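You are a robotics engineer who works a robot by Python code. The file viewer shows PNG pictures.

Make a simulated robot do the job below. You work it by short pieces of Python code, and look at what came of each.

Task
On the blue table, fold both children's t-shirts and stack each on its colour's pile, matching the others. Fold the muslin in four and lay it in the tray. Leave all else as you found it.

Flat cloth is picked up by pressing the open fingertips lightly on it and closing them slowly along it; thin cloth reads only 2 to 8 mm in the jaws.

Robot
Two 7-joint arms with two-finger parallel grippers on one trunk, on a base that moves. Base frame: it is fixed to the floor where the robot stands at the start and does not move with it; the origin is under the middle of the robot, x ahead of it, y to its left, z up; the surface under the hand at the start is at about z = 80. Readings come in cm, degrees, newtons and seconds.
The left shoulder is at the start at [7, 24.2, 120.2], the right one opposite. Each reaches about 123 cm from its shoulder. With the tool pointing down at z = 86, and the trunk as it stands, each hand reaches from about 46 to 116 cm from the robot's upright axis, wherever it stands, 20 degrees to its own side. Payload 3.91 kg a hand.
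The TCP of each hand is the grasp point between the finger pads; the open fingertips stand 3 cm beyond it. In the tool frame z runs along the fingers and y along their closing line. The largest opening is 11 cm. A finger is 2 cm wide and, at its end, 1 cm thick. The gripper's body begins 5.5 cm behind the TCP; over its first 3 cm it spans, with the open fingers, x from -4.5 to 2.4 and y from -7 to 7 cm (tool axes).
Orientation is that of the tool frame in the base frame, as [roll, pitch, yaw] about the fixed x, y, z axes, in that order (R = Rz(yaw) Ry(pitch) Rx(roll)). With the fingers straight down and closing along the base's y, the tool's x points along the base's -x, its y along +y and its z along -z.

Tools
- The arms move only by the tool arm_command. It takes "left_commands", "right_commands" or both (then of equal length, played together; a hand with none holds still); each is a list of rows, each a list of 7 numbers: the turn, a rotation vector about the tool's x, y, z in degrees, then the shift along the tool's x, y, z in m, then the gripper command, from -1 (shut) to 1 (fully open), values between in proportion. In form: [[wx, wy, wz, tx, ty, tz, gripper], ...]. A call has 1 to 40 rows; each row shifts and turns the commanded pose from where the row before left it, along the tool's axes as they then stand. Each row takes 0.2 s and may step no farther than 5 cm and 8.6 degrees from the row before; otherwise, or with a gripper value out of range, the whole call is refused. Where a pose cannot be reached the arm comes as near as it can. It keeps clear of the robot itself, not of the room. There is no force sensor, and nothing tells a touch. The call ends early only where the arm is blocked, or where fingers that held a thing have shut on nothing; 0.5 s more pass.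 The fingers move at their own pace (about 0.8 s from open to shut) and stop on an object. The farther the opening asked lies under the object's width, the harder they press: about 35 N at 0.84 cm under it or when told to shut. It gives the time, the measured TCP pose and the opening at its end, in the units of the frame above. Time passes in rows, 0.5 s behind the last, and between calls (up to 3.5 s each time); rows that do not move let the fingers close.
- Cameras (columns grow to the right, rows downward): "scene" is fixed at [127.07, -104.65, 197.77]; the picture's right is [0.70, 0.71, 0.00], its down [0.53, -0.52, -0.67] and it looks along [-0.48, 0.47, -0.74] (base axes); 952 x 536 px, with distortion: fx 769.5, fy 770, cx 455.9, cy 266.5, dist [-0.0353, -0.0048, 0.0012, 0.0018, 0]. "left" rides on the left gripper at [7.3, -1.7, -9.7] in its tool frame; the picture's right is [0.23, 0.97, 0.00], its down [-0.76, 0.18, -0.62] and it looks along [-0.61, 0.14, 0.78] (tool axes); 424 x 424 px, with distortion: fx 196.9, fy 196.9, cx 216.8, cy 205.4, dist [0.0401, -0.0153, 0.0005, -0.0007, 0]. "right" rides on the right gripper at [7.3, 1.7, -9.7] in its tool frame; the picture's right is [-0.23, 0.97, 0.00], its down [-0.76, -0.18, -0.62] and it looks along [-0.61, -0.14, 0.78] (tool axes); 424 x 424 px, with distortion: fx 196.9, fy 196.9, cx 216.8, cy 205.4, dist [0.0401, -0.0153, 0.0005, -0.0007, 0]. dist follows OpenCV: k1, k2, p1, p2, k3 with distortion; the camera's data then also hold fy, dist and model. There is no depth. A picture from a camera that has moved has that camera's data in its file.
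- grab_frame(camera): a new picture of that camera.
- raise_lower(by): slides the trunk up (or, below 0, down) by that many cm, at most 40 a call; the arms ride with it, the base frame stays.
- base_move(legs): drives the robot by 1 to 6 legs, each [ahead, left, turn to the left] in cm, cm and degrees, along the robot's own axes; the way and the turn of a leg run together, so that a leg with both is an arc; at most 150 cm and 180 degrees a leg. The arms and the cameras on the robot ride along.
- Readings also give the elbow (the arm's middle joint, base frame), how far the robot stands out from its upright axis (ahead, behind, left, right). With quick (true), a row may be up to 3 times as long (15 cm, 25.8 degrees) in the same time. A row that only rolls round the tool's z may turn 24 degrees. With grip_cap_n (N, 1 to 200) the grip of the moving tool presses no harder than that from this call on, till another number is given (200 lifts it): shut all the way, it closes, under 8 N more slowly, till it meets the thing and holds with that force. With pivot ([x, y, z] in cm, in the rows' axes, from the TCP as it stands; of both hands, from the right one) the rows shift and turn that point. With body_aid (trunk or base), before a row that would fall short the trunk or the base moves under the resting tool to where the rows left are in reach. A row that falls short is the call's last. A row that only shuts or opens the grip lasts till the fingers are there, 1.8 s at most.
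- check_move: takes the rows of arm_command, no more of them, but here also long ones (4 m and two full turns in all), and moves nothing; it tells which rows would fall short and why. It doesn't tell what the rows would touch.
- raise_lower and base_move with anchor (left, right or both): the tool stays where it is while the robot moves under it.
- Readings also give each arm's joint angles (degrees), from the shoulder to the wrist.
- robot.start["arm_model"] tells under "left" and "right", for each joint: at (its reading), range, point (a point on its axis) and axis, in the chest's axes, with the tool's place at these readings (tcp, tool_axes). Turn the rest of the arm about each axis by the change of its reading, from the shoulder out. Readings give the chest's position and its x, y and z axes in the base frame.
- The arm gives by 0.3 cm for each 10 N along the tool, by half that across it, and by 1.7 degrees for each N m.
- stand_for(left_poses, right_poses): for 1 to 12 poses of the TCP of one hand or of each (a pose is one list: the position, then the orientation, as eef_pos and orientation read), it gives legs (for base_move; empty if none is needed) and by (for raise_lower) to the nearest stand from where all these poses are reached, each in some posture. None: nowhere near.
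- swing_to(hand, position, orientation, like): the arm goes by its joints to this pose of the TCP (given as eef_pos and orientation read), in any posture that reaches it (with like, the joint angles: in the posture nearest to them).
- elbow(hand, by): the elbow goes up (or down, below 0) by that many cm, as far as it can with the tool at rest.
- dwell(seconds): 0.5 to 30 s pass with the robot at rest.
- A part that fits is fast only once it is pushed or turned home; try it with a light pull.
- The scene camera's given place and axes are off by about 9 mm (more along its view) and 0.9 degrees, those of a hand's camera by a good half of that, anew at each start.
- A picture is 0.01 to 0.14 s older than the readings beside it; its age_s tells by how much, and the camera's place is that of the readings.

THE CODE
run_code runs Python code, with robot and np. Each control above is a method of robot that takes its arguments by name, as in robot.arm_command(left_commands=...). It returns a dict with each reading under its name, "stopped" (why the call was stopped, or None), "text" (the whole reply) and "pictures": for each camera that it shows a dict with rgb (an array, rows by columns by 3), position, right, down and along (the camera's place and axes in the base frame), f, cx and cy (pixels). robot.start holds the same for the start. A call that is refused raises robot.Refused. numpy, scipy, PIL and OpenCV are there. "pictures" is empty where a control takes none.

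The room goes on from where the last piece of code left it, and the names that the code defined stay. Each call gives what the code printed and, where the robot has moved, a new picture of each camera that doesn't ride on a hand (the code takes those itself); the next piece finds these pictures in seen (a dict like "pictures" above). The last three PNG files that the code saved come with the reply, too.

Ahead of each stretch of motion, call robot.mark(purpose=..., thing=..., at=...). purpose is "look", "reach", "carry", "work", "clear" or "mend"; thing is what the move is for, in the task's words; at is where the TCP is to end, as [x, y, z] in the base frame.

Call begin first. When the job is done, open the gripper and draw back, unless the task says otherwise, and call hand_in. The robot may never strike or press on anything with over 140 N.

Request:
begin()

```text
The code runs in /workdir/runs/start0.
time: 0.0
left_eef_pos: [88.58, 5.27, 98.81]
left_orientation: [179.9, 0.0, 180.0]
left_finger_gap: 11.0
left_joint angles: [62.9, 17.3, -48.1, 83.3, 56.7, -115.7, 48.3]
left_elbow: [54.8, 37.7, 98.5]
right_eef_pos: [58.54, -45.33, 99.76]
right_orientation: [180.0, -0.1, 180.0]
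right_finger_gap: 11.0
right_joint angles: [38.3, 74.8, -32.8, 125.2, -96.6, 101.9, -136.6]
right_elbow: [19.5, -75.9, 109.4]
trunk travel left (down, up): [-64.7, 29.3]
robot x, y, heading: [-0.11, 0.0, -0.0]
stands out: [95.0, 27.0, 47.0, 86.0]
chest position: [1.08, -0.4, 120.09]
chest axes: [[1.0, 0.0, -0.009], [0.0, 1.0, 0.0033], [0.009, -0.0033, 1.0]]
at 0 s; pictures: scene
```

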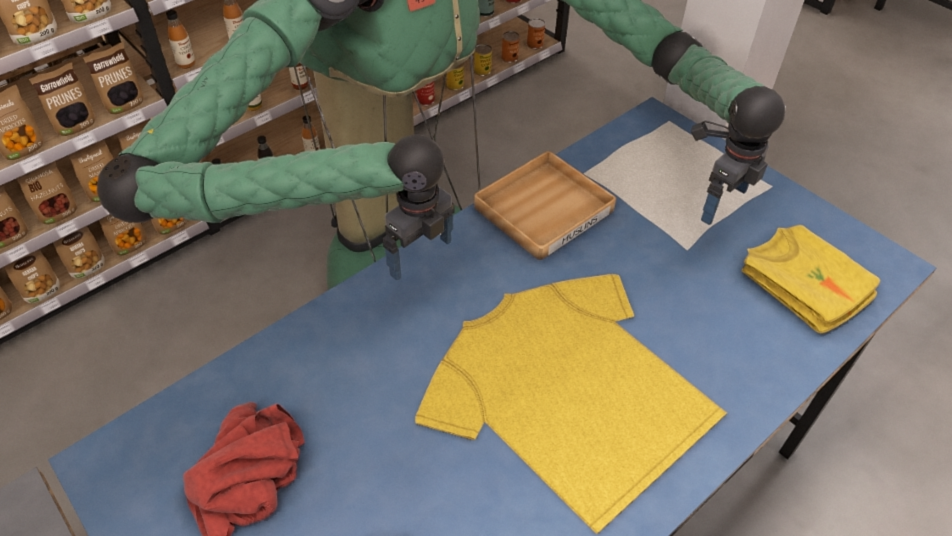

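```python
from PIL import Image
import cv2
print(robot.start.keys())
for k,v in robot.start.items():
    if k not in ('pictures','text'): print(k, v)
P={}
for c in ['scene','left','right']:
    r=robot.grab_frame(camera=c)
    p=r['pictures'][c]; P[c]=p
    print(c,{k:v for k,v in p.items() if k!='rgb'})
    im=Image.fromarray(p['rgb'])
    s=2
    im.resize((im.width*s,im.height*s),Image.LANCZOS).save(f'{c}0.png')
print([m for m in dir(robot) if not m.startswith('_')])
```

```text
dict_keys(['stopped', 'text', 'time', 'left_eef_pos', 'left_orientation', 'left_finger_gap', 'left_joint angles', 'left_elbow', 'right_eef_pos', 'right_orientation', 'right_finger_gap', 'right_joint angles', 'right_elbow', 'trunk travel left (down, up)', 'robot x, y, heading', 'stands out', 'chest position', 'chest axes', 'pictures', 'arm_model'])
stopped None
time 0.0
left_eef_pos [88.58, 5.27, 98.81]
left_orientation [179.9, 0.0, 180.0]
left_finger_gap 11.0
left_joint angles [62.9, 17.3, -48.1, 83.3, 56.7, -115.7, 48.3]
left_elbow [54.8, 37.7, 98.5]
right_eef_pos [58.54, -45.33, 99.76]
right_orientation [180.0, -0.1, 180.0]
right_finger_gap 11.0
right_joint angles [38.3, 74.8, -32.8, 125.2, -96.6, 101.9, -136.6]
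right_elbow [19.5, -75.9, 109.4]
trunk travel left (down, up) [-64.7, 29.3]
robot x, y, heading [-0.11, 0.0, -0.0]
stands out [95.0, 27.0, 47.0, 86.0]
chest position [1.08, -0.4, 120.09]
chest axes [[1.0, 0.0, -0.009], [0.0, 1.0, 0.0033], [0.009, -0.0033, 1.0]]
arm_model {'left': {'at': [62.92, 17.33, -48.09, 83.34, 56.66, -115.73, 48.25], 'range': [[-66.0, 170.0], [-23.0, 147.0], [-147.0, 147.0], [2.0, 144.0], [-164.0, 164.0], [-115.0, 115.0], [-172.0, 172.0]], 'point': [[5.92, 15.98, 0.08], [5.92, 24.65, 0.05], [19.77, 29.45, -6.89], [53.94, 38.04, -21.23], [66.34, 28.74, -15.87], [86.45, 6.01, -0.68], [86.55, 5.99, -6.17]], 'axis': [[0.0, -1.0, 0.0033], [0.4472, 0.0029, 0.8944], [-0.8539, -0.2964, 0.4279], [-0.1549, -0.6401, -0.7525], [-0.5925, 0.6696, -0.4477], [-0.7455, -0.6664, -0.01], [-0.0175, 0.0046, 0.9998]], 'slides': [False, False, False, False, False, False, False], 'tcp': [86.79, 5.93, -19.67], 'tool_axes': [[-0.9998, -0.0008, -0.0175], [-0.0007, 1.0, -0.0046], [0.0175, -0.0046, -0.9998]]}, 'right': {'at': [38.34, 74.77, -32.83, 125.2, -96.56, 101.89, -136.64], 'range': [[-66.0, 170.0], [-23.0, 147.0], [-147.0, 147.0], [2.0, 144.0], [-164.0, 164.0], [-115.0, 115.0], [-172.0, 172.0]], 'point': [[5.92, -15.19, 0.18], [5.92, -23.85, 0.21], [8.59, -39.52, -3.06], [18.48, -75.54, -10.24], [32.39, -67.41, -7.19], [56.41, -44.55, 0.07], [56.51, -44.59, -5.43]], 'axis': [[0.0, -1.0, 0.0033], [-0.7788, -0.002, -0.6273], [0.1648, -0.9655, -0.2014], [-0.0865, -0.2176, 0.9722], [0.7079, 0.6733, 0.2136], [-0.6866, 0.7269, -0.0159], [0.0166, -0.0061, -0.9998]], 'slides': [False, False, False, False, False, False, False], 'tcp': [56.73, -44.67, -18.93], 'tool_axes': [[-0.9999, -0.0003, -0.0166], [-0.0002, 1.0, -0.0061], [0.0166, -0.0061, -0.9998]]}}
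scene {'position': array([ 127.07, -104.65,  197.77]), 'right': array([0.7006, 0.7135, 0.    ]), 'down': array([ 0.5293, -0.5197, -0.6706]), 'along': array([-0.4785,  0.4699, -0.7418]), 'f': 769.5, 'cx': 455.9, 'cy': 266.5, 'fy': 770.0, 'dist': array([-0.0353, -0.0048,  0.0012,  0.0018,  0.    ]), 'model': 'radial', 'age_s': 0.023}
left {'position': array([ 81.27,   3.49, 108.48]), 'right': array([-0.2277,  0.9737,  0.0017]), 'down': array([0.7618, 0.1771, 0.6232]), 'along': array([ 0.6065,  0.1431, -0.782 ]), 'f': 196.9, 'cx': 216.8, 'cy': 205.4, 'fy': 196.9, 'dist': array([ 0.0401, -0.0153,  0.0005, -0.0007,  0.    ]), 'model': 'radial', 'age_s': 0.034}
right {'position': array([ 51.26, -43.6 , 109.43]), 'right': array([ 2.273e-01,  9.738e-01, -3.000e-04]), 'down': array([ 0.7623, -0.1778,  0.6224]), 'along': array([ 0.606 , -0.1417, -0.7828]), 'f': 196.9, 'cx': 216.8, 'cy': 205.4, 'fy': 196.9, 'dist': array([ 0.0401, -0.0153,  0.0005, -0.0007,  0.    ]), 'model': 'radial', 'age_s': 0.055}
['Refused', 'start']
at 0 s; pictures: scene0.png, left0.png, right0.png
```

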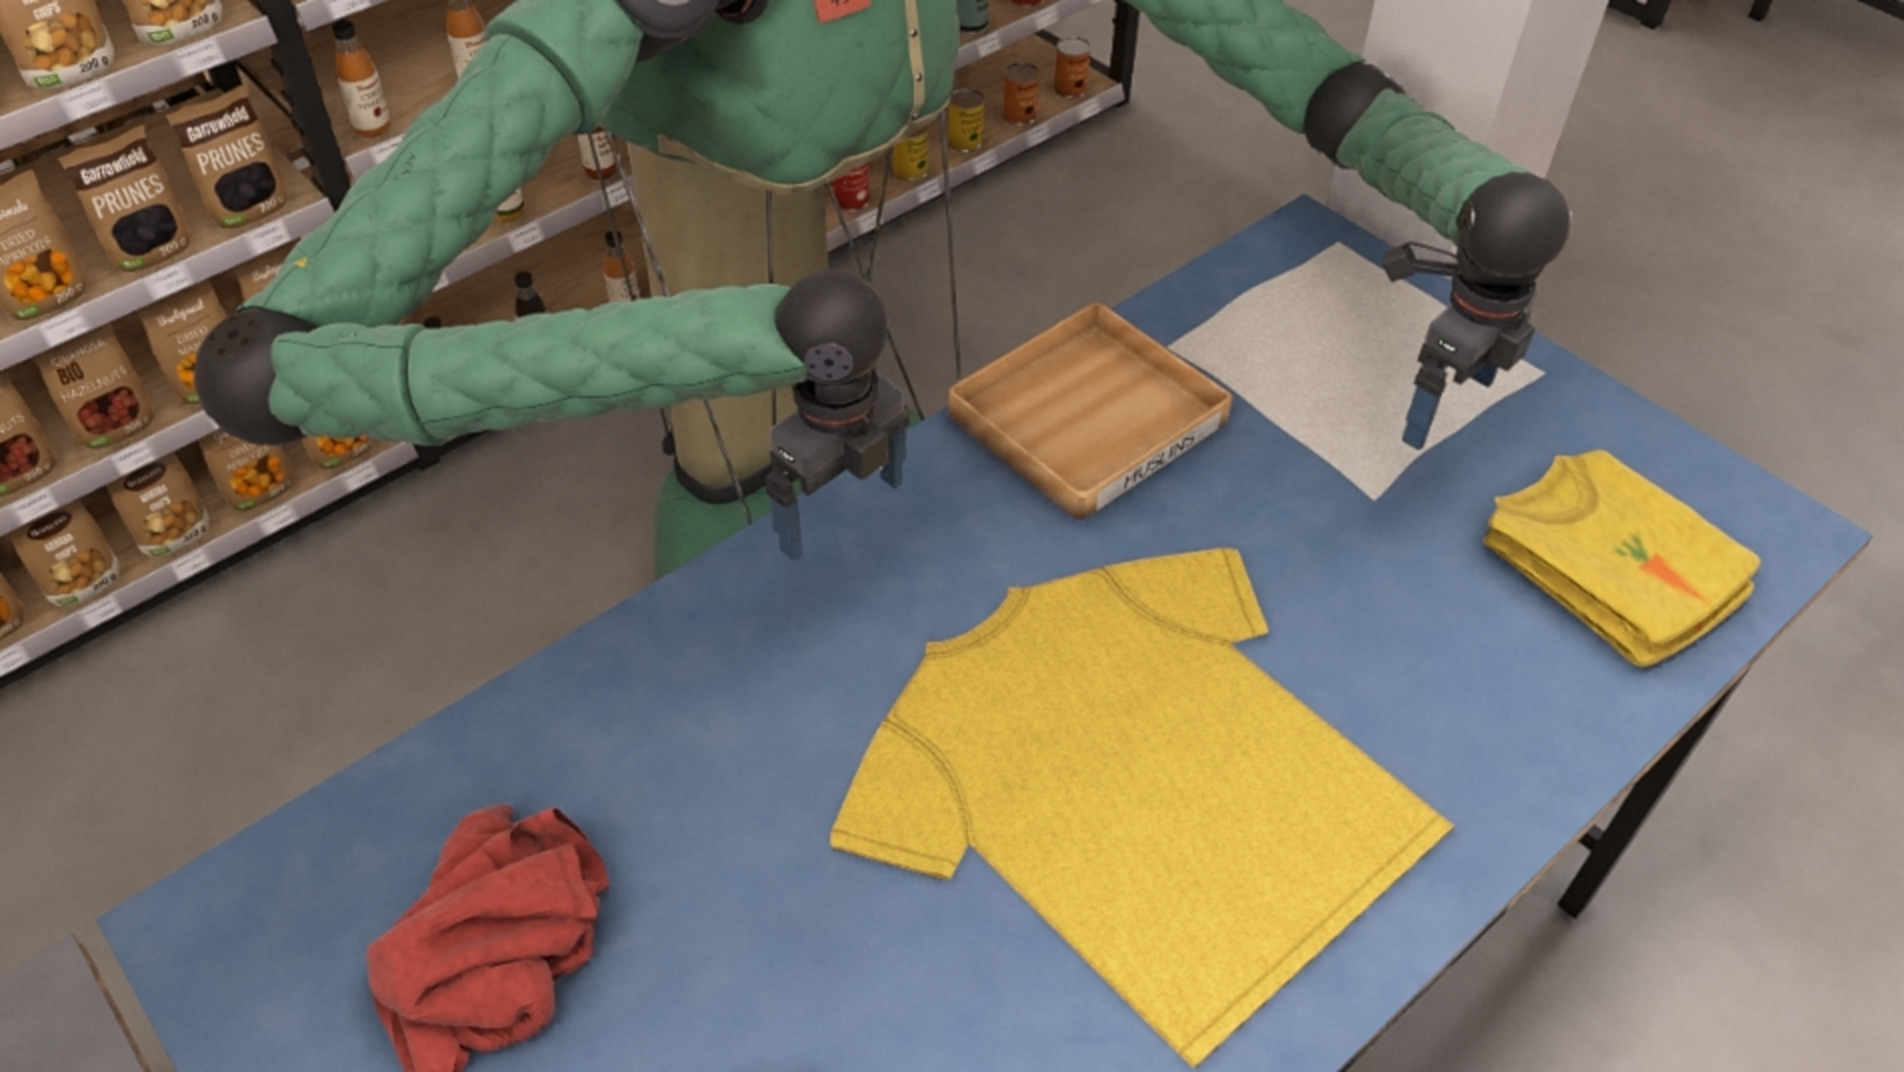

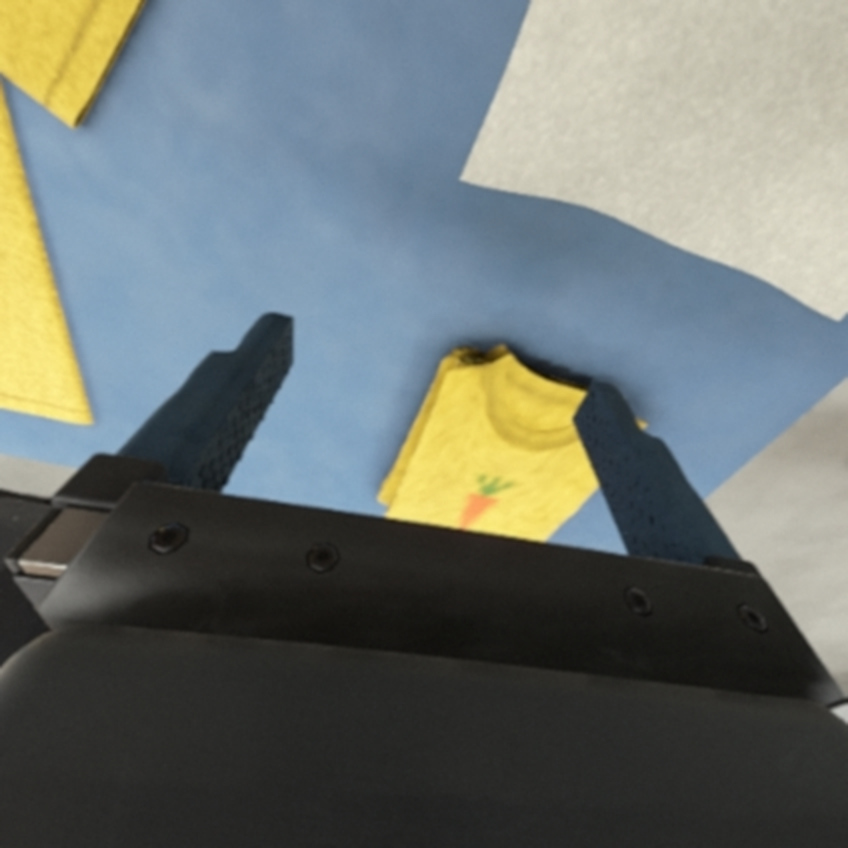

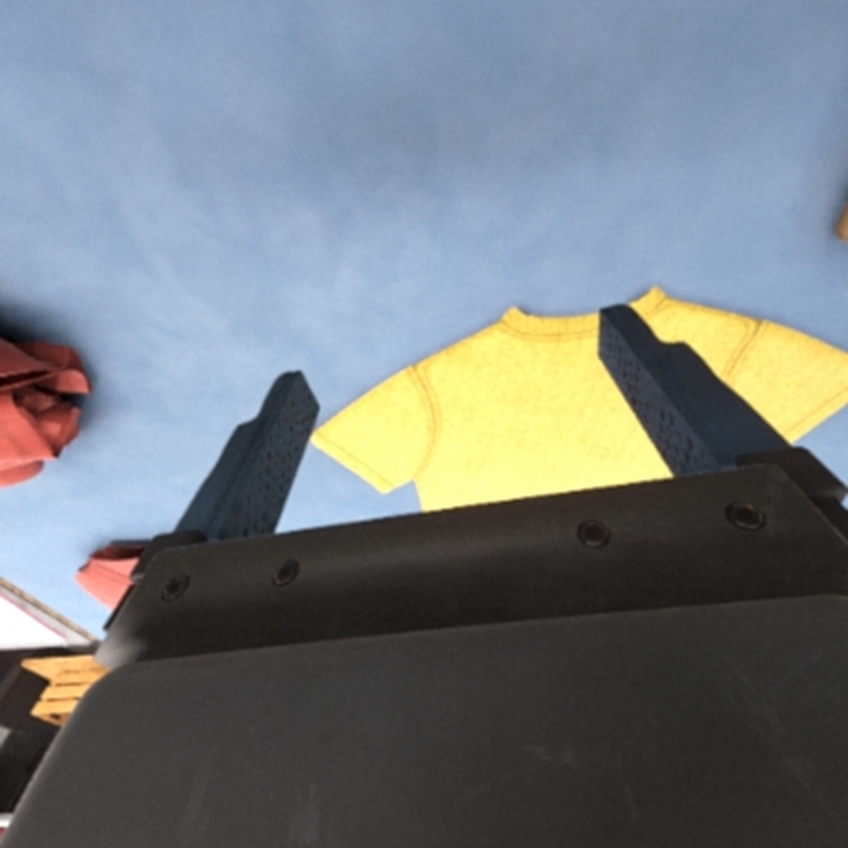

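```python
from scipy.spatial.transform import Rotation as Rot, Slerp
from PIL import ImageDraw
def camR(p): return np.array([p['right'],p['down'],p['along']],float)
def proj(p,X):
    X=np.asarray(X,float); sh=X.shape[:-1]
    c=(X.reshape(-1,3)-np.array(p['position']))@camR(p).T
    z=c[:,2]; zz=np.where(z>1e-3,z,np.nan)
    x=c[:,0]/zz; y=c[:,1]/zz
    k1,k2,p1,p2,k3=p['dist']; r2=x*x+y*y
    r2=np.where(r2<3.2,r2,np.nan)
    d=1+k1*r2+k2*r2*r2+k3*r2**3
    xd=x*d+2*p1*x*y+p2*(r2+2*x*x); yd=y*d+p1*(r2+2*y*y)+2*p2*x*y
    return np.stack([p['f']*xd+p['cx'],p['fy']*yd+p['cy']],-1).reshape(*sh,2)
def ray(p,uv):
    K=np.array([[p['f'],0,p['cx']],[0,p['fy'],p['cy']],[0,0,1]])
    n=cv2.undistortPoints(np.array([[uv]],float),K,np.array(p['dist'],float))[0,0]
    d=np.array([n[0],n[1],1])@camR(p); return d/np.linalg.norm(d)
def bp(p,uv,z=80):
    d=ray(p,uv); o=np.array(p['position']); return o+d*(z-o[2])/d[2]
def tri(obs):
    A=np.zeros((3,3));b=np.zeros(3)
    for p,uv in obs:
        d=ray(p,uv);M=np.eye(3)-np.outer(d,d);A+=M;b+=M@np.array(p['position'])
    X=np.linalg.solve(A,b)
    return X,[np.linalg.norm(np.cross(X-np.array(p['position']),ray(p,uv))) for p,uv in obs]
def ortho(p,xr=(25,125),yr=(-125,55),z=80,s=8,grid=10,name=None):
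    # image up = +x, image left = +y
    xs=np.arange(xr[1],xr[0],-1/s); ys=np.arange(yr[1],yr[0],-1/s)
    Xg,Yg=np.meshgrid(xs,ys,indexing='ij')
    uv=proj(p,np.stack([Xg,Yg,np.full_like(Xg,z)],-1))
    uv=np.nan_to_num(uv,nan=-10).astype(np.float32)
    im=Image.fromarray(cv2.remap(p['rgb'],uv[...,0],uv[...,1],cv2.INTER_CUBIC))
    if grid:
        d=ImageDraw.Draw(im,'RGBA')
        for x in range(int(np.ceil(xr[0]/grid)*grid),int(xr[1])+1,grid):
            v=(xr[1]-x)*s; d.line([(0,v),(im.width,v)],fill=(255,255,255,70)); d.text((2,v+1),str(x),fill=(255,255,255,255))
        for y in range(int(np.ceil(yr[0]/grid)*grid),int(yr[1])+1,grid):
            u=(yr[1]-y)*s; d.line([(u,0),(u,im.height)],fill=(255,255,255,70)); d.text((u+2,2),str(y),fill=(255,255,255,255))
    if name: im.save(name)
    return im
def crop(p,box,s,name):
    im=Image.fromarray(p['rgb']).crop(box); im=im.resize((im.width*s,im.height*s),Image.BICUBIC); im.save(name); return im
ortho(P['scene'],name='o_scene.png'); ortho(P['left'],name='o_left.png'); ortho(P['right'],name='o_right.png')
S=P['scene'];L=P['left'];Rr=P['right']
print('muslin corner',tri([(S,(1375/2,499/2)),(L,(460/2,180/2))]))
print('muslin corner2',tri([(S,(1545/2,373/2)),(L,(840/2,320/2))]))
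print('hem L',tri([(S,(1453/2,826/2)),(L,(93/2,424/2))]))
print('sleeve L',tri([(S,(1268/2,633/2)),(L,(77/2,127/2))]))
print('sleeve R top',tri([(S,(831/2,845/2)),(Rr,(311/2,438/2))]))
print('sleeve R bot',tri([(S,(950/2,879/2)),(Rr,(386/2,493/2))]))
print('collar R',tri([(S,(927/2,643/2)),(Rr,(513/2,306/2))]))
print('collar L',tri([(S,(1010/2,588/2)),(Rr,(656/2,286/2))]))
```

```text
muslin corner (array([83.84015627,  5.37044493, 83.51046956]), [np.float64(0.8043625912678788), np.float64(0.804362591267878)])
muslin corner2 (array([86.44366853, 31.12645879, 85.74797295]), [np.float64(0.5481490805564868), np.float64(0.5481490805565218)])
hem L (array([110.03337841, -20.77928319,  81.234986  ]), [np.float64(0.5949077704673147), np.float64(0.594907770467333)])
sleeve L (array([ 86.33059491, -15.37159188,  81.62158203]), [np.float64(1.0041092182937361), np.float64(1.004109218293737)])
sleeve R top (array([ 73.23596973, -61.07151029,  81.50142468]), [np.float64(0.3468026613960364), np.float64(0.34680266139605553)])
sleeve R bot (array([ 82.5927459 , -56.30134569,  81.60208312]), [np.float64(0.11332810038411638), np.float64(0.11332810038413121)])
collar R (array([ 63.91273529, -40.6994878 ,  82.82244026]), [np.float64(0.06757388357897291), np.float64(0.06757388357897949)])
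collar L (array([ 64.86697525, -30.66044329,  82.87321703]), [np.float64(0.47817793268585795), np.float64(0.4781779326858444)])
at 0 s; pictures: o_scene.png, o_left.png, o_right.png
```

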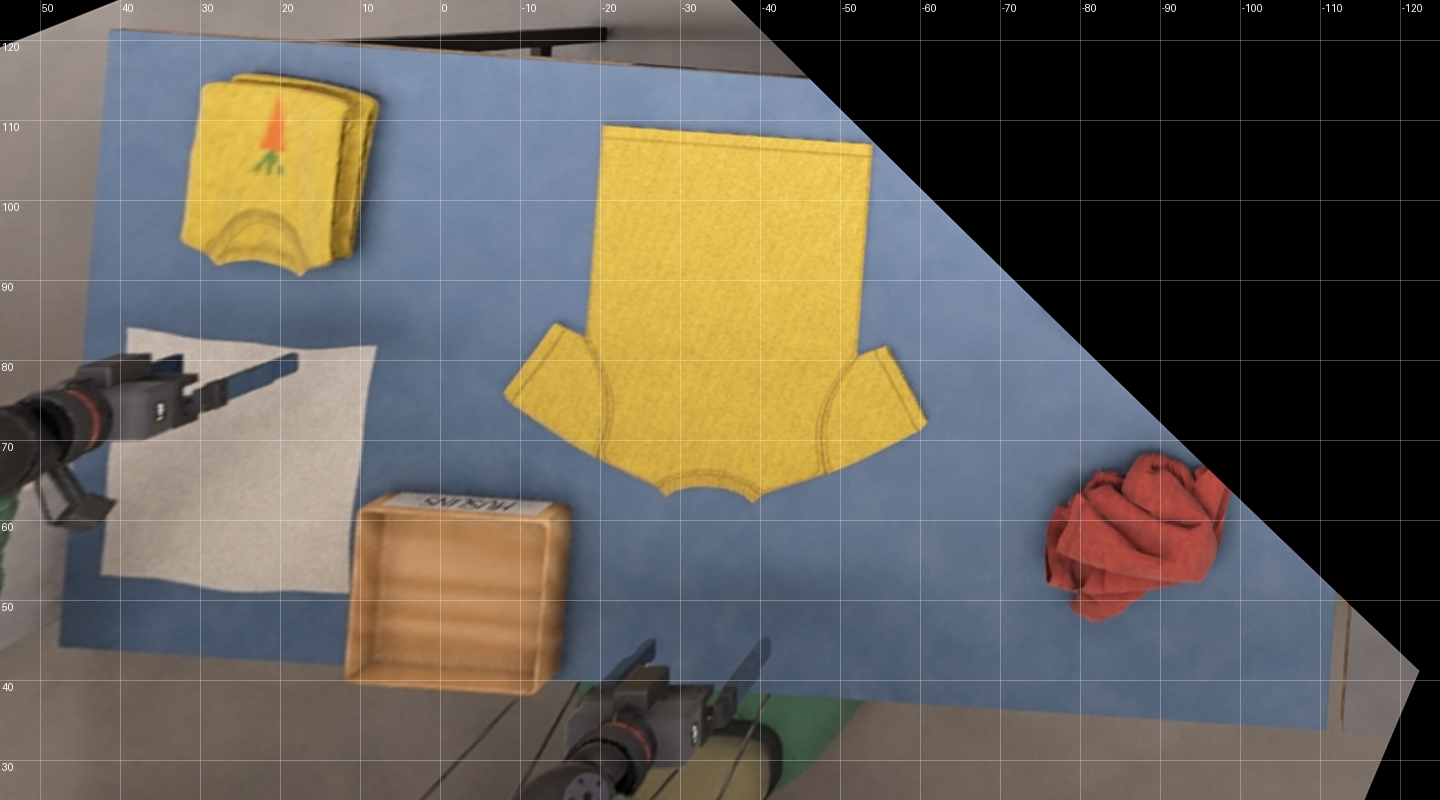

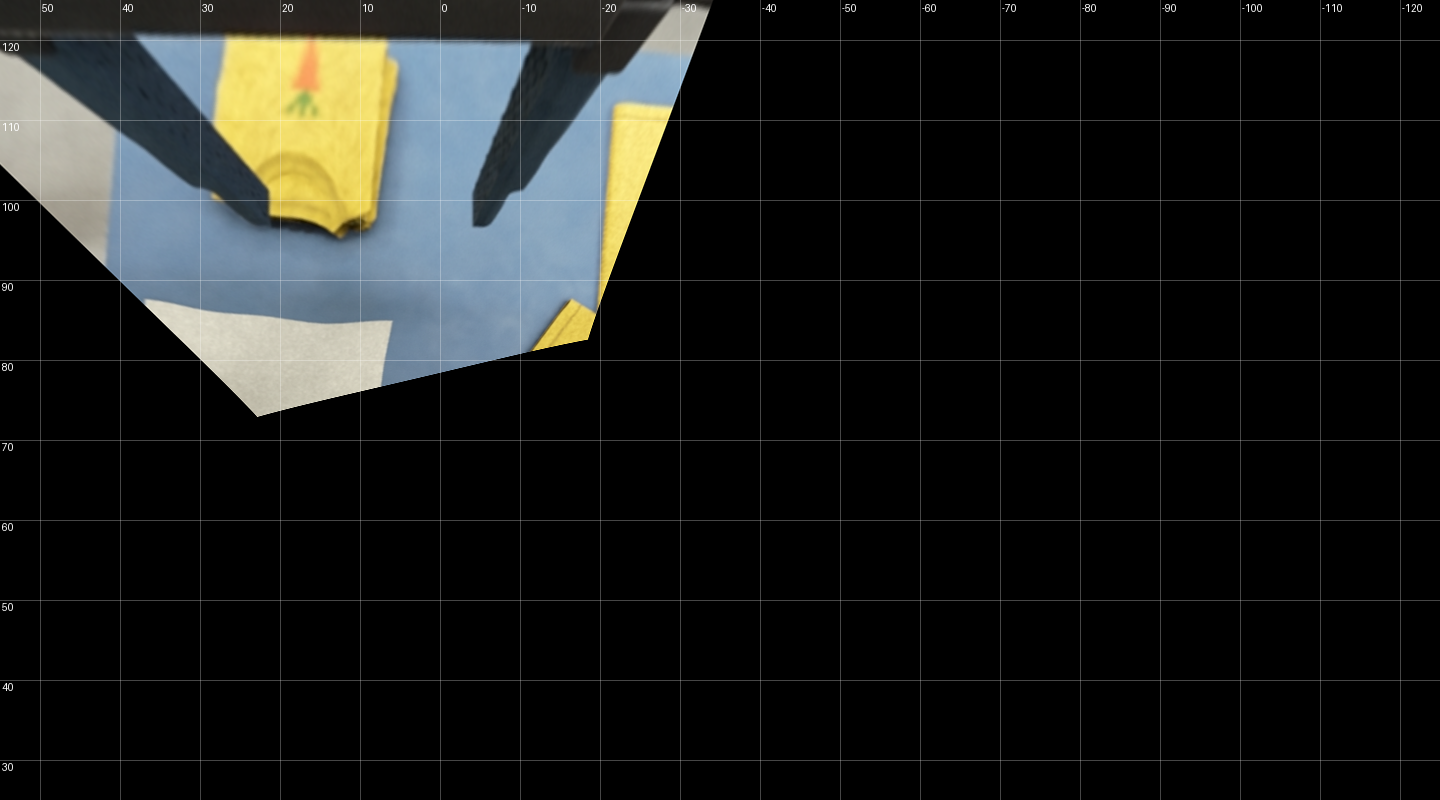

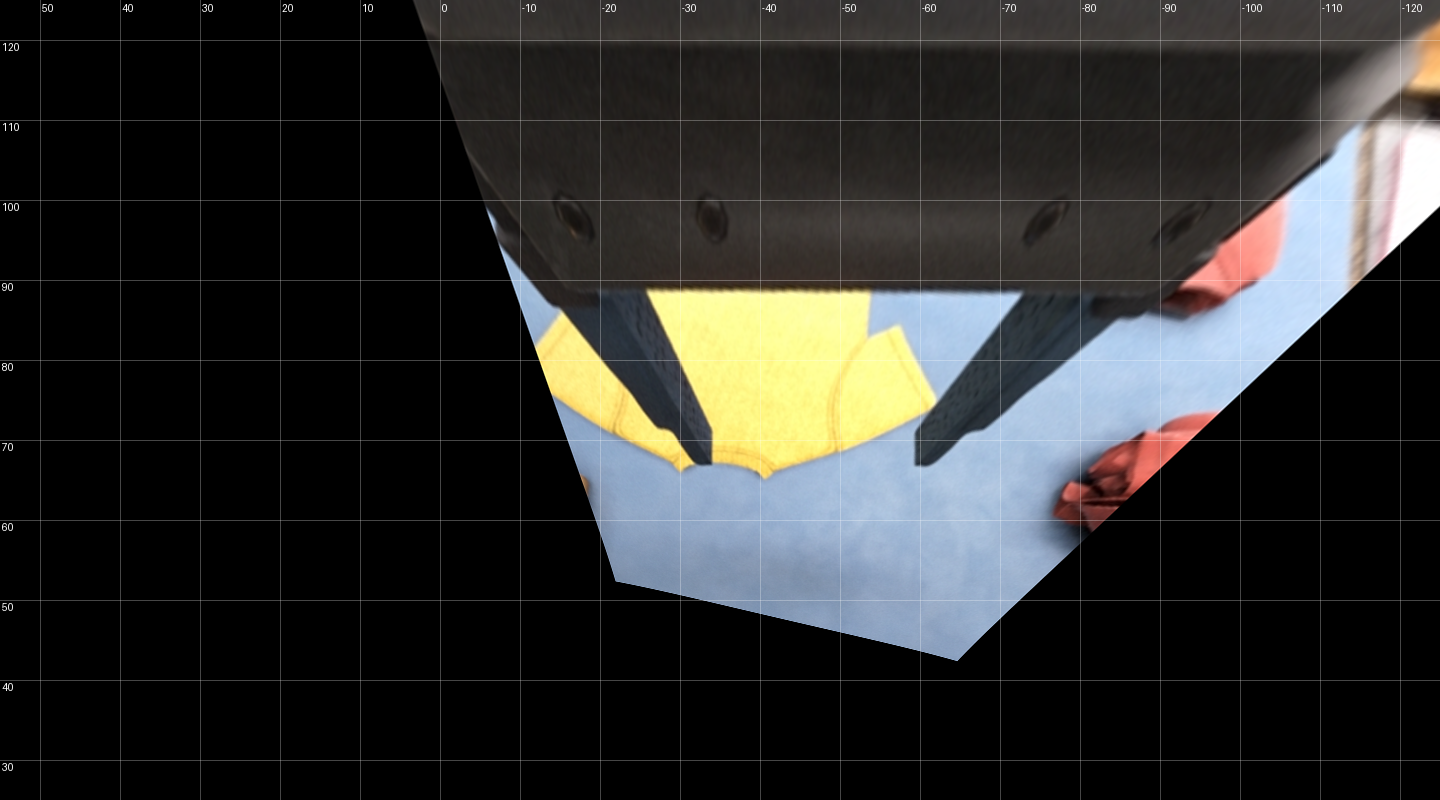

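```python
import time
crop(S,(720,210,900,350),7,'a.png')
def cropg(p,box,s,name=None,step=10):
    im=Image.fromarray(p['rgb']).crop(box); im=im.resize((im.width*s,im.height*s),Image.BICUBIC)
    d=ImageDraw.Draw(im,'RGBA')
    for u in range(int(np.ceil(box[0]/step)*step),box[2],step):
        x=(u-box[0]+.5)*s; d.line([(x,0),(x,im.height)],fill=(255,255,255,50)); d.text((x+2,2),str(u),fill=(255,255,255,255))
    for v in range(int(np.ceil(box[1]/step)*step),box[3],step):
        y=(v-box[1]+.5)*s; d.line([(0,y),(im.width,y)],fill=(255,255,255,50)); d.text((2,y+1),str(v),fill=(255,255,255,255))
    if name: im.save(name)
    return im
def hcat(ims,name):
    W=sum(i.width for i in ims);H=max(i.height for i in ims);o=Image.new('RGB',(W,H));x=0
    for i in ims:o.paste(i,(x,0));x+=i.width
    o.save(name)
hcat([cropg(S,(375,205,470,290),8),cropg(S,(690,150,770,235),8)],'b.png')
crop(S,(170,390,320,536),7,'c.png')
for h in ['left','right']:
    pos=np.array(robot.start[h+'_eef_pos'])
    for sy in (-6,6): print(h,sy,proj(S,pos+[0,sy,-3]))
```

```text
left -6 [709.41389517 234.33140501]
left 6 [743.7080573 203.4331139]
right -6 [398.16267413 288.26680117]
right 6 [448.08318189 252.69197445]
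at 0 s; pictures: a.png, b.png, c.png
```

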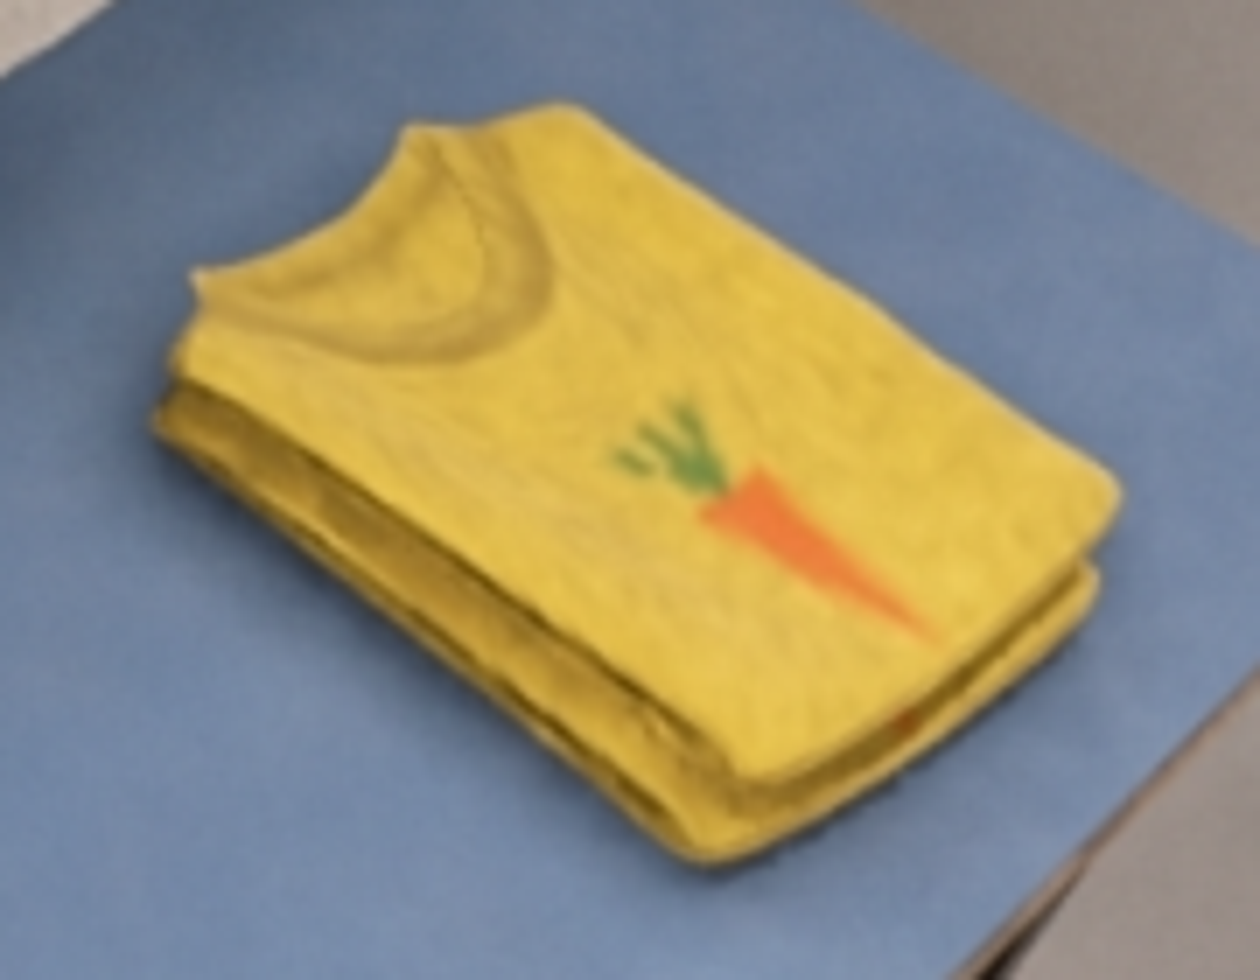

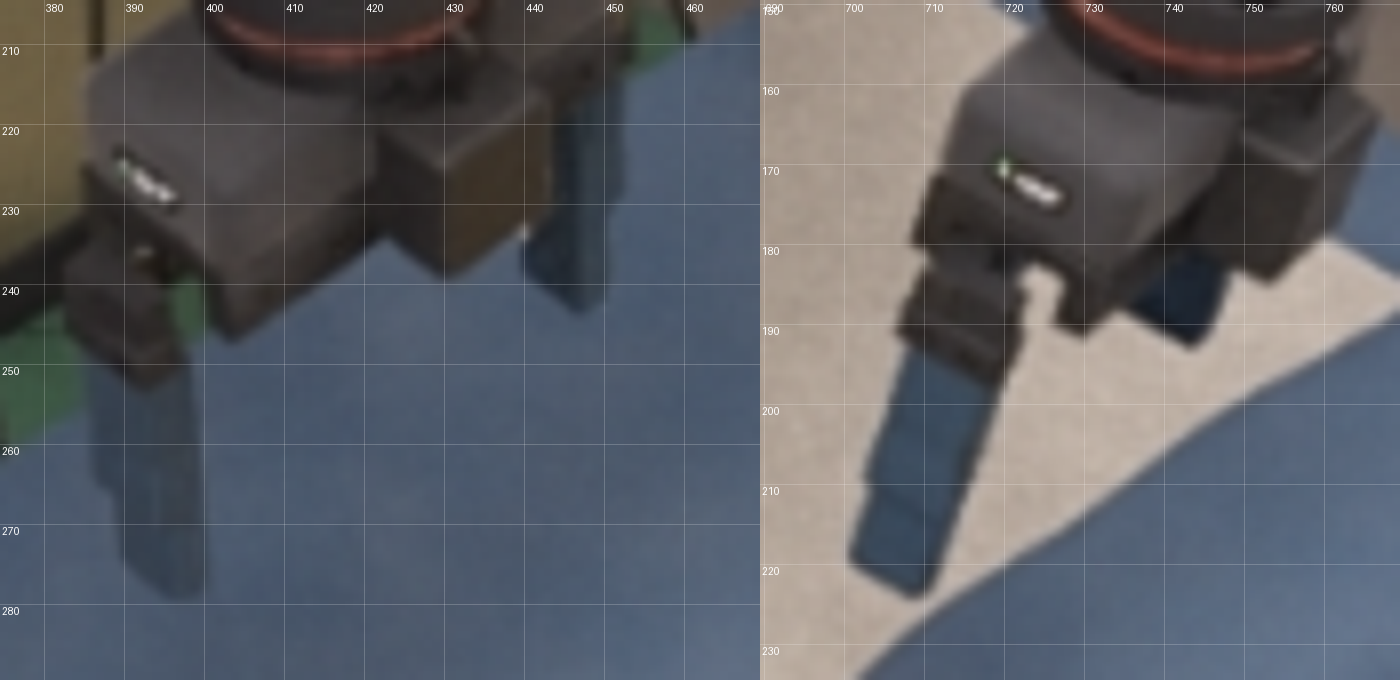

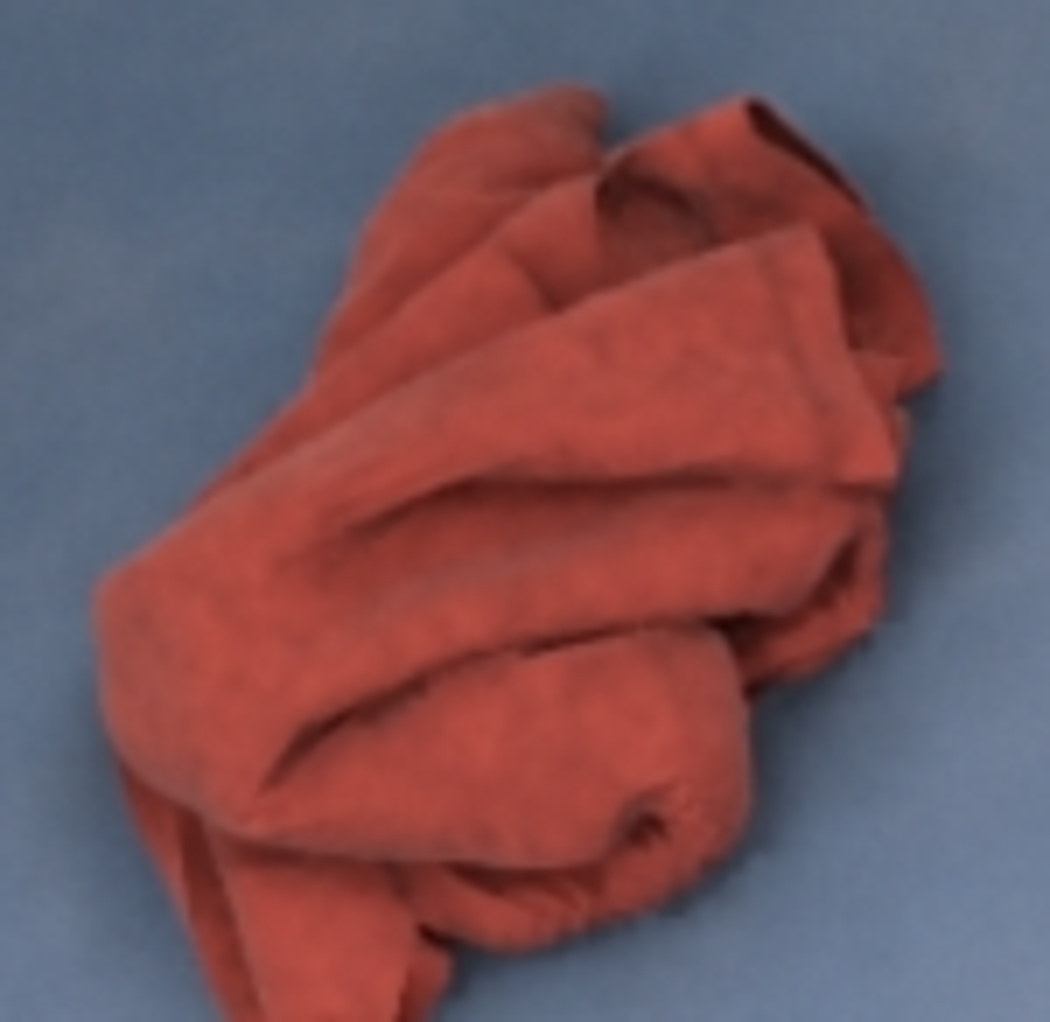

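```python
from scipy.optimize import least_squares
def Rof(o): return Rot.from_euler('xyz',o,degrees=True).as_matrix()
def corr(p,v):
    q=dict(p); R=camR(p)
    q['position']=np.array(p['position'])+v[:3]@R
    R2=Rot.from_rotvec(np.radians(v[3:6])).as_matrix().T@R
    q['right'],q['down'],q['along']=R2
    return q
st=robot.start
pl=np.array(st['left_eef_pos']);pr=np.array(st['right_eef_pos'])
known=[('scene',S,pr+[-1,-6.5,-3],(389.5,274.5)),('scene',S,pr+[1,-6.5,-3],(396,279.5)),('scene',S,pr+[1,-5.5,-3],(400.5,277.5)),
('scene',S,pr+[-1,5.5,-3],(439.7,238.5)),('scene',S,pr+[1,5.5,-3],(447,244)),('scene',S,pr+[1,6.5,-3],(450.5,241.5)),
('scene',S,pl+[-1,-6.5,-3],(700.5,219.5)),('scene',S,pl+[1,-6.5,-3],(708.5,224.5)),('scene',S,pl+[1,5.5,-3],(743.5,193.3))]
def h2(u,v): return ((u+.5)/2-.5,(v+.5)/2-.5)
for nm,p,pos in(('left',L,pl),('right',Rr,pr)):
    for d in ([-1,-5.5,-3],[1,-5.5,-3],[-1,5.5,-3],[1,5.5,-3]): print(nm,d,proj(p,pos+d)*2+.5)
shared=[[('scene',S,h2(1375,499)),('left',L,h2(460,180)),0.1],[('scene',S,h2(1545,373)),('left',L,h2(840,320)),0.1],
[('scene',S,h2(1453,826)),('left',L,h2(93,424)),.4],[('scene',S,h2(1268,633)),('left',L,h2(77,127)),.4],
[('scene',S,h2(831,845)),('right',Rr,h2(311,438)),.4],[('scene',S,h2(950,879)),('right',Rr,h2(386,493)),.4],
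[('scene',S,h2(927,643)),('right',Rr,h2(513,306)),.4],[('scene',S,h2(1010,588)),('right',Rr,h2(656,286)),.4],
[('scene',S,h2(971,846)),('right',Rr,h2(415,481)),.4]]
idx={'scene':0,'left':6,'right':12}
def calres(x):
    r=[]
    r+=list(x[0:3]/[.5,.5,.9])+list(x[3:6]/.6)
    for k in (6,12): r+=list(x[k:k+3]/.3)+list(x[k+3:k+6]/.35)
    r.append((x[18]-80)/.7)
    for c,p,X,uv in known: r+=list((proj(corr(p,x[idx[c]:idx[c]+6]),X)-uv)/1.2)
    for i,s in enumerate(shared):
        X=np.r_[x[19+2*i:21+2*i],x[18]+s[-1]]
        for c,p,uv in s[:-1]: r+=list((proj(corr(p,x[idx[c]:idx[c]+6]),X)-uv)/1.0)
    return np.array(r)
def calib():
    x0=np.r_[np.zeros(18),80,np.concatenate([bp(s[1][1],s[1][2])[:2] for s in shared])]
    o=least_squares(calres,x0); 
    cov=np.linalg.inv(o.jac.T@o.jac)
    print(np.round(o.x[:19],2),'cost',o.cost,'sz',cov[18,18]**.5); return o
o=calib(); print(np.round(o.fun,1))
CAL={c:o.x[i:i+6] for c,i in idx.items()}
```

```text
left [-1, -5.5, -3] [281.19224669 298.59386304]
left [1, -5.5, -3] [281.79688793 350.1606767 ]
left [-1, 5.5, -3] [584.90676962 363.1119859 ]
left [1, 5.5, -3] [561.97326223 404.49655753]
right [-1, -5.5, -3] [283.31614398 362.60872672]
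right [1, -5.5, -3] [306.31680591 404.1711882 ]
right [-1, 5.5, -3] [587.54291596 297.95994867]
right [1, 5.5, -3] [586.88613336 349.61085042]
[-1.000e-01  1.600e-01 -0.000e+00 -8.900e-01  2.900e-01  1.600e-01
 -1.800e-01 -3.800e-01 -1.400e-01  2.900e-01 -3.500e-01 -2.600e-01
 -2.200e-01 -2.000e-02 -5.000e-02  2.000e-02 -2.100e-01 -3.000e-02
  7.963e+01] cost 7.21398578883195 sz 0.23119347771562512
[-0.2  0.3 -0.  -1.5  0.5  0.3 -0.6 -1.3 -0.5  0.8 -1.  -0.7 -0.7 -0.1
 -0.2  0.1 -0.6 -0.1 -0.5 -0.5 -0.5  0.5  0.6  0.3 -0.3 -0.8 -0.1 -0.4
  0.2  0.  -0.2 -0.7 -0.   0.2  0.4 -0.3  0.4 -0.   0.8  0.3 -0.1  0.7
 -0.4 -0.3 -0.6  0.4 -0.3 -0.4 -0.  -0.1 -0.2 -0.1  0.1  0.1 -0.3 -0.2
  0.3  0.1  0.2  0.  -0.4  0.2  0.1 -0.1 -0.1 -0.   0.1  0.  -0.   0.1
 -0.2 -0.2  0.2]
at 0 s; pictures: none, as the robot has not moved
```

```python
known+=[('left',L,pl+[-.85,-5.5,-2.9],h2(292,317)),('left',L,pl+[.85,-5.5,-2.9],h2(293,360)),('left',L,pl+[-.85,5.5,-2.9],h2(591,381)),('left',L,pl+[.85,5.5,-2.9],h2(574,420)),
('right',Rr,pr+[-.85,-5.5,-2.9],h2(300,371)),('right',Rr,pr+[.85,-5.5,-2.9],h2(319,408)),('right',Rr,pr+[-.85,5.5,-2.9],h2(600,310)),('right',Rr,pr+[.85,5.5,-2.9],h2(599,355))]
o=calib(); print(np.round(o.fun,1))
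CAL={c:o.x[i:i+6] for c,i in idx.items()}
def pic(c):
    return corr(robot.grab_frame(camera=c)['pictures'][c],CAL[c])
Sc=corr(S,CAL['scene']);Lc=corr(L,CAL['left']);Rc=corr(Rr,CAL['right'])
ortho(Sc,xr=(35,125),yr=(-75,50),z=80,s=12,grid=5,name='a.png')
hcat([cropg(L,(120,130,340,290),4,step=20),cropg(Rr,(120,130,340,290),4,step=20)],'b.png')
```

```text
[-0.000e+00  1.600e-01 -1.400e-01 -8.900e-01  2.300e-01  2.300e-01
 -2.500e-01 -3.900e-01 -8.000e-02  3.600e-01 -3.400e-01 -3.300e-01
 -4.700e-01 -1.800e-01 -2.200e-01 -4.000e-02 -4.000e-02 -7.000e-02
  7.957e+01] cost 11.776093433049935 sz 0.13385097497076878
[-0.   0.3 -0.2 -1.5  0.4  0.4 -0.8 -1.3 -0.3  1.  -1.  -0.9 -1.6 -0.6
 -0.7 -0.1 -0.1 -0.2 -0.6 -0.3 -0.4  0.7  0.7  0.6 -0.3 -0.6 -0.  -0.2
  0.2  0.2 -0.1 -0.7 -0.2  0.3  0.2 -0.3  0.1  0.1  0.6 -0.5  0.4  0.7
  0.4 -0.6 -1.6 -0.3  0.6 -0.5 -0.4  0.1  0.1 -0.1 -0.8 -0.1  1.   0.4
 -0.1  0.5 -0.3 -0.2 -0.5  0.5 -0.3 -0.4 -0.1 -0.1  0.   0.   0.  -0.2
 -0.2  0.1  0.4 -0.   0.3  0.2 -0.4 -0.2  0.   0.2  0.1 -0.3 -0.2  0.1
  0.3 -0.  -0.1 -0.   0.3]
at 0 s; pictures: a.png, b.png
```

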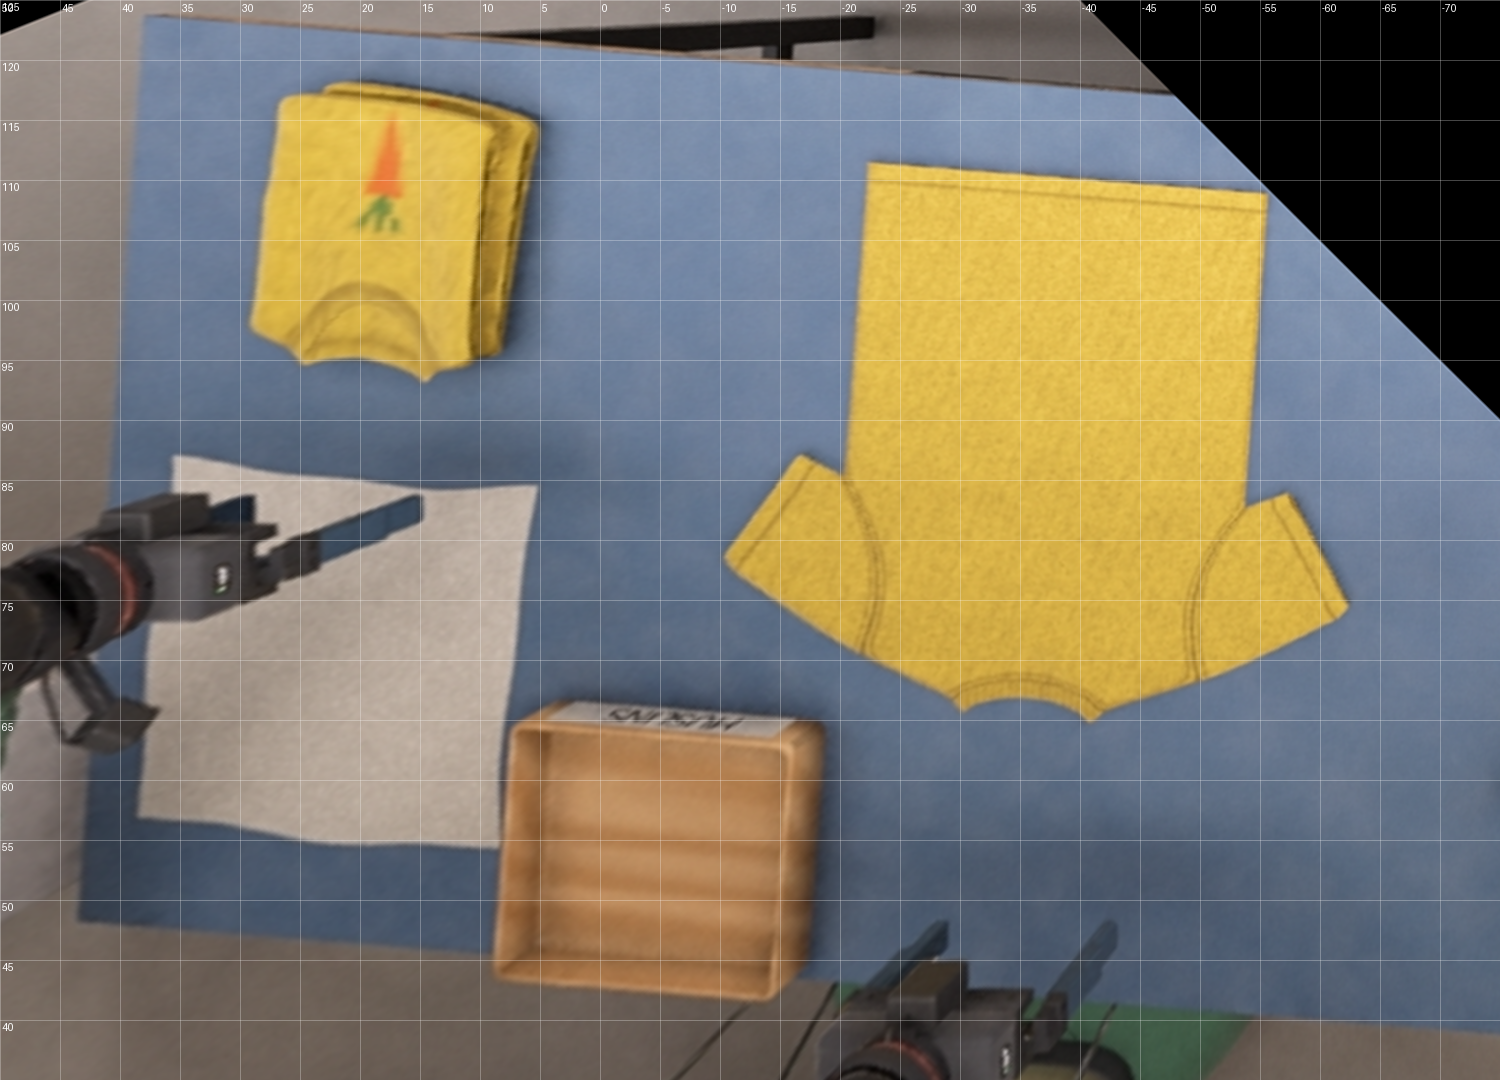

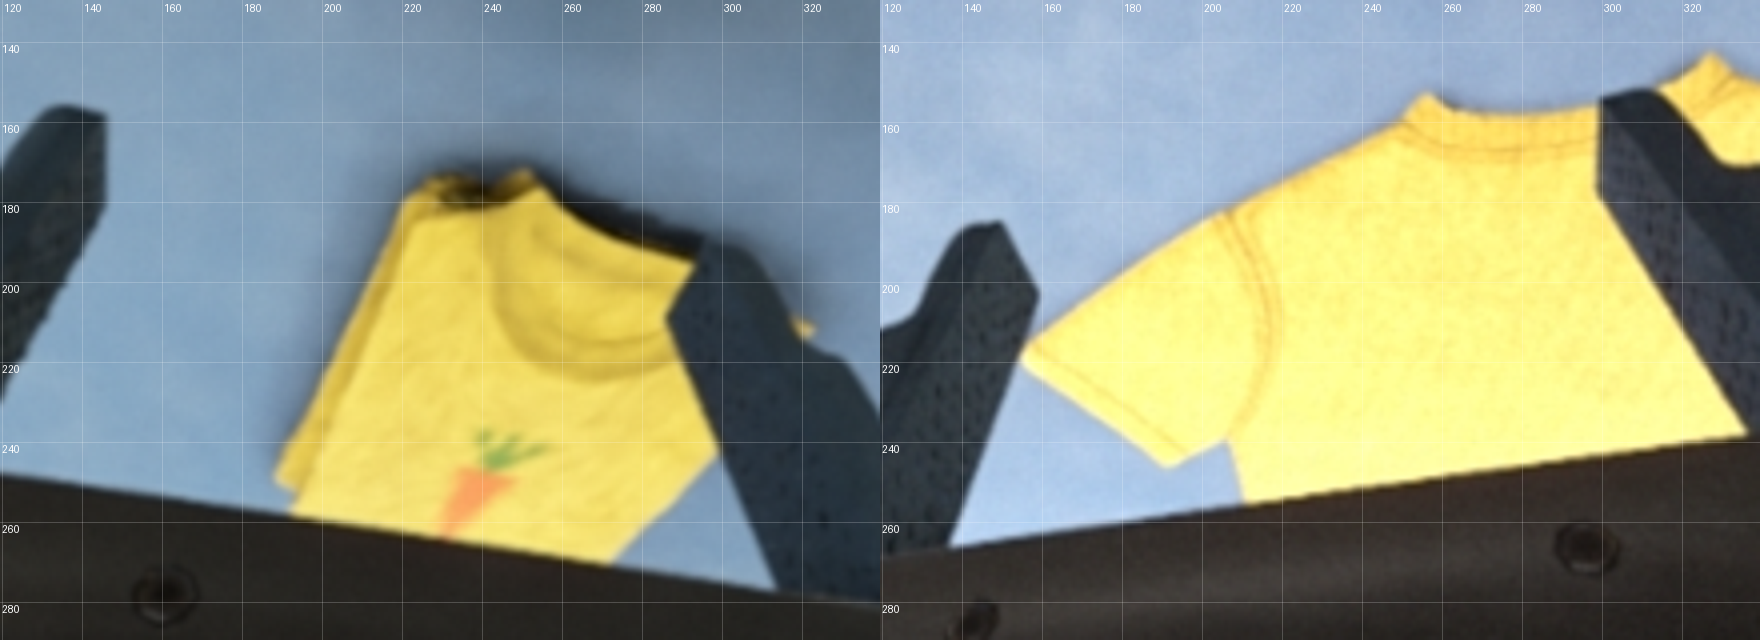

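```python
np.set_printoptions(precision=2,suppress=True,linewidth=160)
def a7(u,v): return (720+(u+.5)/7-.5,210+(v+.5)/7-.5)
print('carrot corner',tri([(Sc,a7(698,514)),(Lc,(233.5,246))]))
print('carrot corner2',tri([(Sc,a7(760,466)),(Lc,(249,249))]))
print('collar tip',tri([(Sc,a7(190,272)),(Lc,(251,171.5))]))
for nm,uv in dict(c1=a7(190,272),c2=a7(408,125),sh1=a7(172,368),sh2=a7(565,100),f1=a7(745,780),f2=a7(1120,490)).items(): print(nm,bp(Sc,uv,83))
print('pillar',[bp(Sc,uv,0) for uv in [(665,105),(735,150)]], 'shelf',[bp(Sc,uv,0) for uv in [(565,52),(214,233)]],'leg',bp(Sc,(785,457),0))
print('base',[bp(Sc,uv,25) for uv in [(328,260),(340,238)]])
print('table',[bp(Sc,uv,79.6) for uv in [(652,97),(935,269),(50,459),(87,535),(672,535)]])
AM=robot.start['arm_model']
def fk(h,q):
    m=AM[h]; T=np.eye(4); pts=[]
    for i in range(7):
        a=np.array(m['axis'][i]);a=a/np.linalg.norm(a);p=np.array(m['point'][i])
        pts.append(T[:3,:3]@p+T[:3,3])
        R=Rot.from_rotvec(a*np.radians(q[i]-m['at'][i])).as_matrix()
        Ti=np.eye(4);Ti[:3,:3]=R;Ti[:3,3]=p-R@p;T=T@Ti
    return T[:3,:3]@np.array(m['tcp'])+T[:3,3],T[:3,:3]@np.array(m['tool_axes']).T,np.array(pts)
r=robot.check_move(right_commands=[[0,0,30,0.1,0,0,1],[0,0,0,0.1,0,0,1]]); print(r)
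r=robot.stand_for(left_poses=[[78,-13,83,180,0,180],[108,-53,83,180,0,180]],right_poses=[[108,-23,83,180,0,180],[74,-60,83,180,0,180]]); print(r)
```

```text
carrot corner (array([109.07,  12.96,  83.44]), [np.float64(0.14320829759404471), np.float64(0.1432082975940369)])
carrot corner2 (array([109.43,  16.2 ,  83.18]), [np.float64(0.0848266767381068), np.float64(0.08482667673811814)])
collar tip (array([93.74, 11.36, 82.66]), [np.float64(0.43589315919613464), np.float64(0.435893159196119)])
c1 [94.04 11.51 83.  ]
c2 [95.48 21.43 83.  ]
sh1 [95.66  7.85 83.  ]
sh2 [98.29 25.76 83.  ]
f1 [114.49   5.89  83.  ]
f2 [117.11  23.01  83.  ]
pillar [array([  2.14, 143.43,   0.  ]), array([ 38.59, 139.08,   0.  ])] shelf [array([-52.73, 143.81,   0.  ]), array([-67.86, -32.73,   0.  ])] leg [120.43  32.97  -0.  ]
base [array([ -9.14, -23.58,  25.  ]), array([-13.68, -15.24,  25.  ])]
table [array([48.23, 43.92, 79.6 ]), array([123.75,  37.86,  79.6 ]), array([  35.98, -111.18,   79.6 ]), array([  52.62, -112.97,   79.6 ]), array([117.41, -47.2 ,  79.6 ])]
{'stopped': None, 'text': 'right hand would fall short: row 2 (row 2: joint 4 at its end (1 is at the shoulder); short by 3.1 cm and 0.0 degrees; the last pose is in reach with the trunk moved by 15.0 cm; with body_aid the robot looks for a place from which the rows are in reach)', 'right hand would fall short': 'row 2 (row 2: joint 4 at its end (1 is at the shoulder); short by 3.1 cm and 0.0 degrees; the last pose is in reach with the trunk moved by 15.0 cm; with body_aid the robot looks for a place from which the rows are in reach)', 'pictures': {}}
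{'stopped': None, 'text': 'legs: [[15.0, -22.5, 0.0], [0.0, 0.0, -15.0]]\nby: 0.0', 'legs': [[15.0, -22.5, 0.0], [0.0, 0.0, -15.0]], 'by': 0.0, 'pictures': {}}
at 0 s; pictures: scene
```

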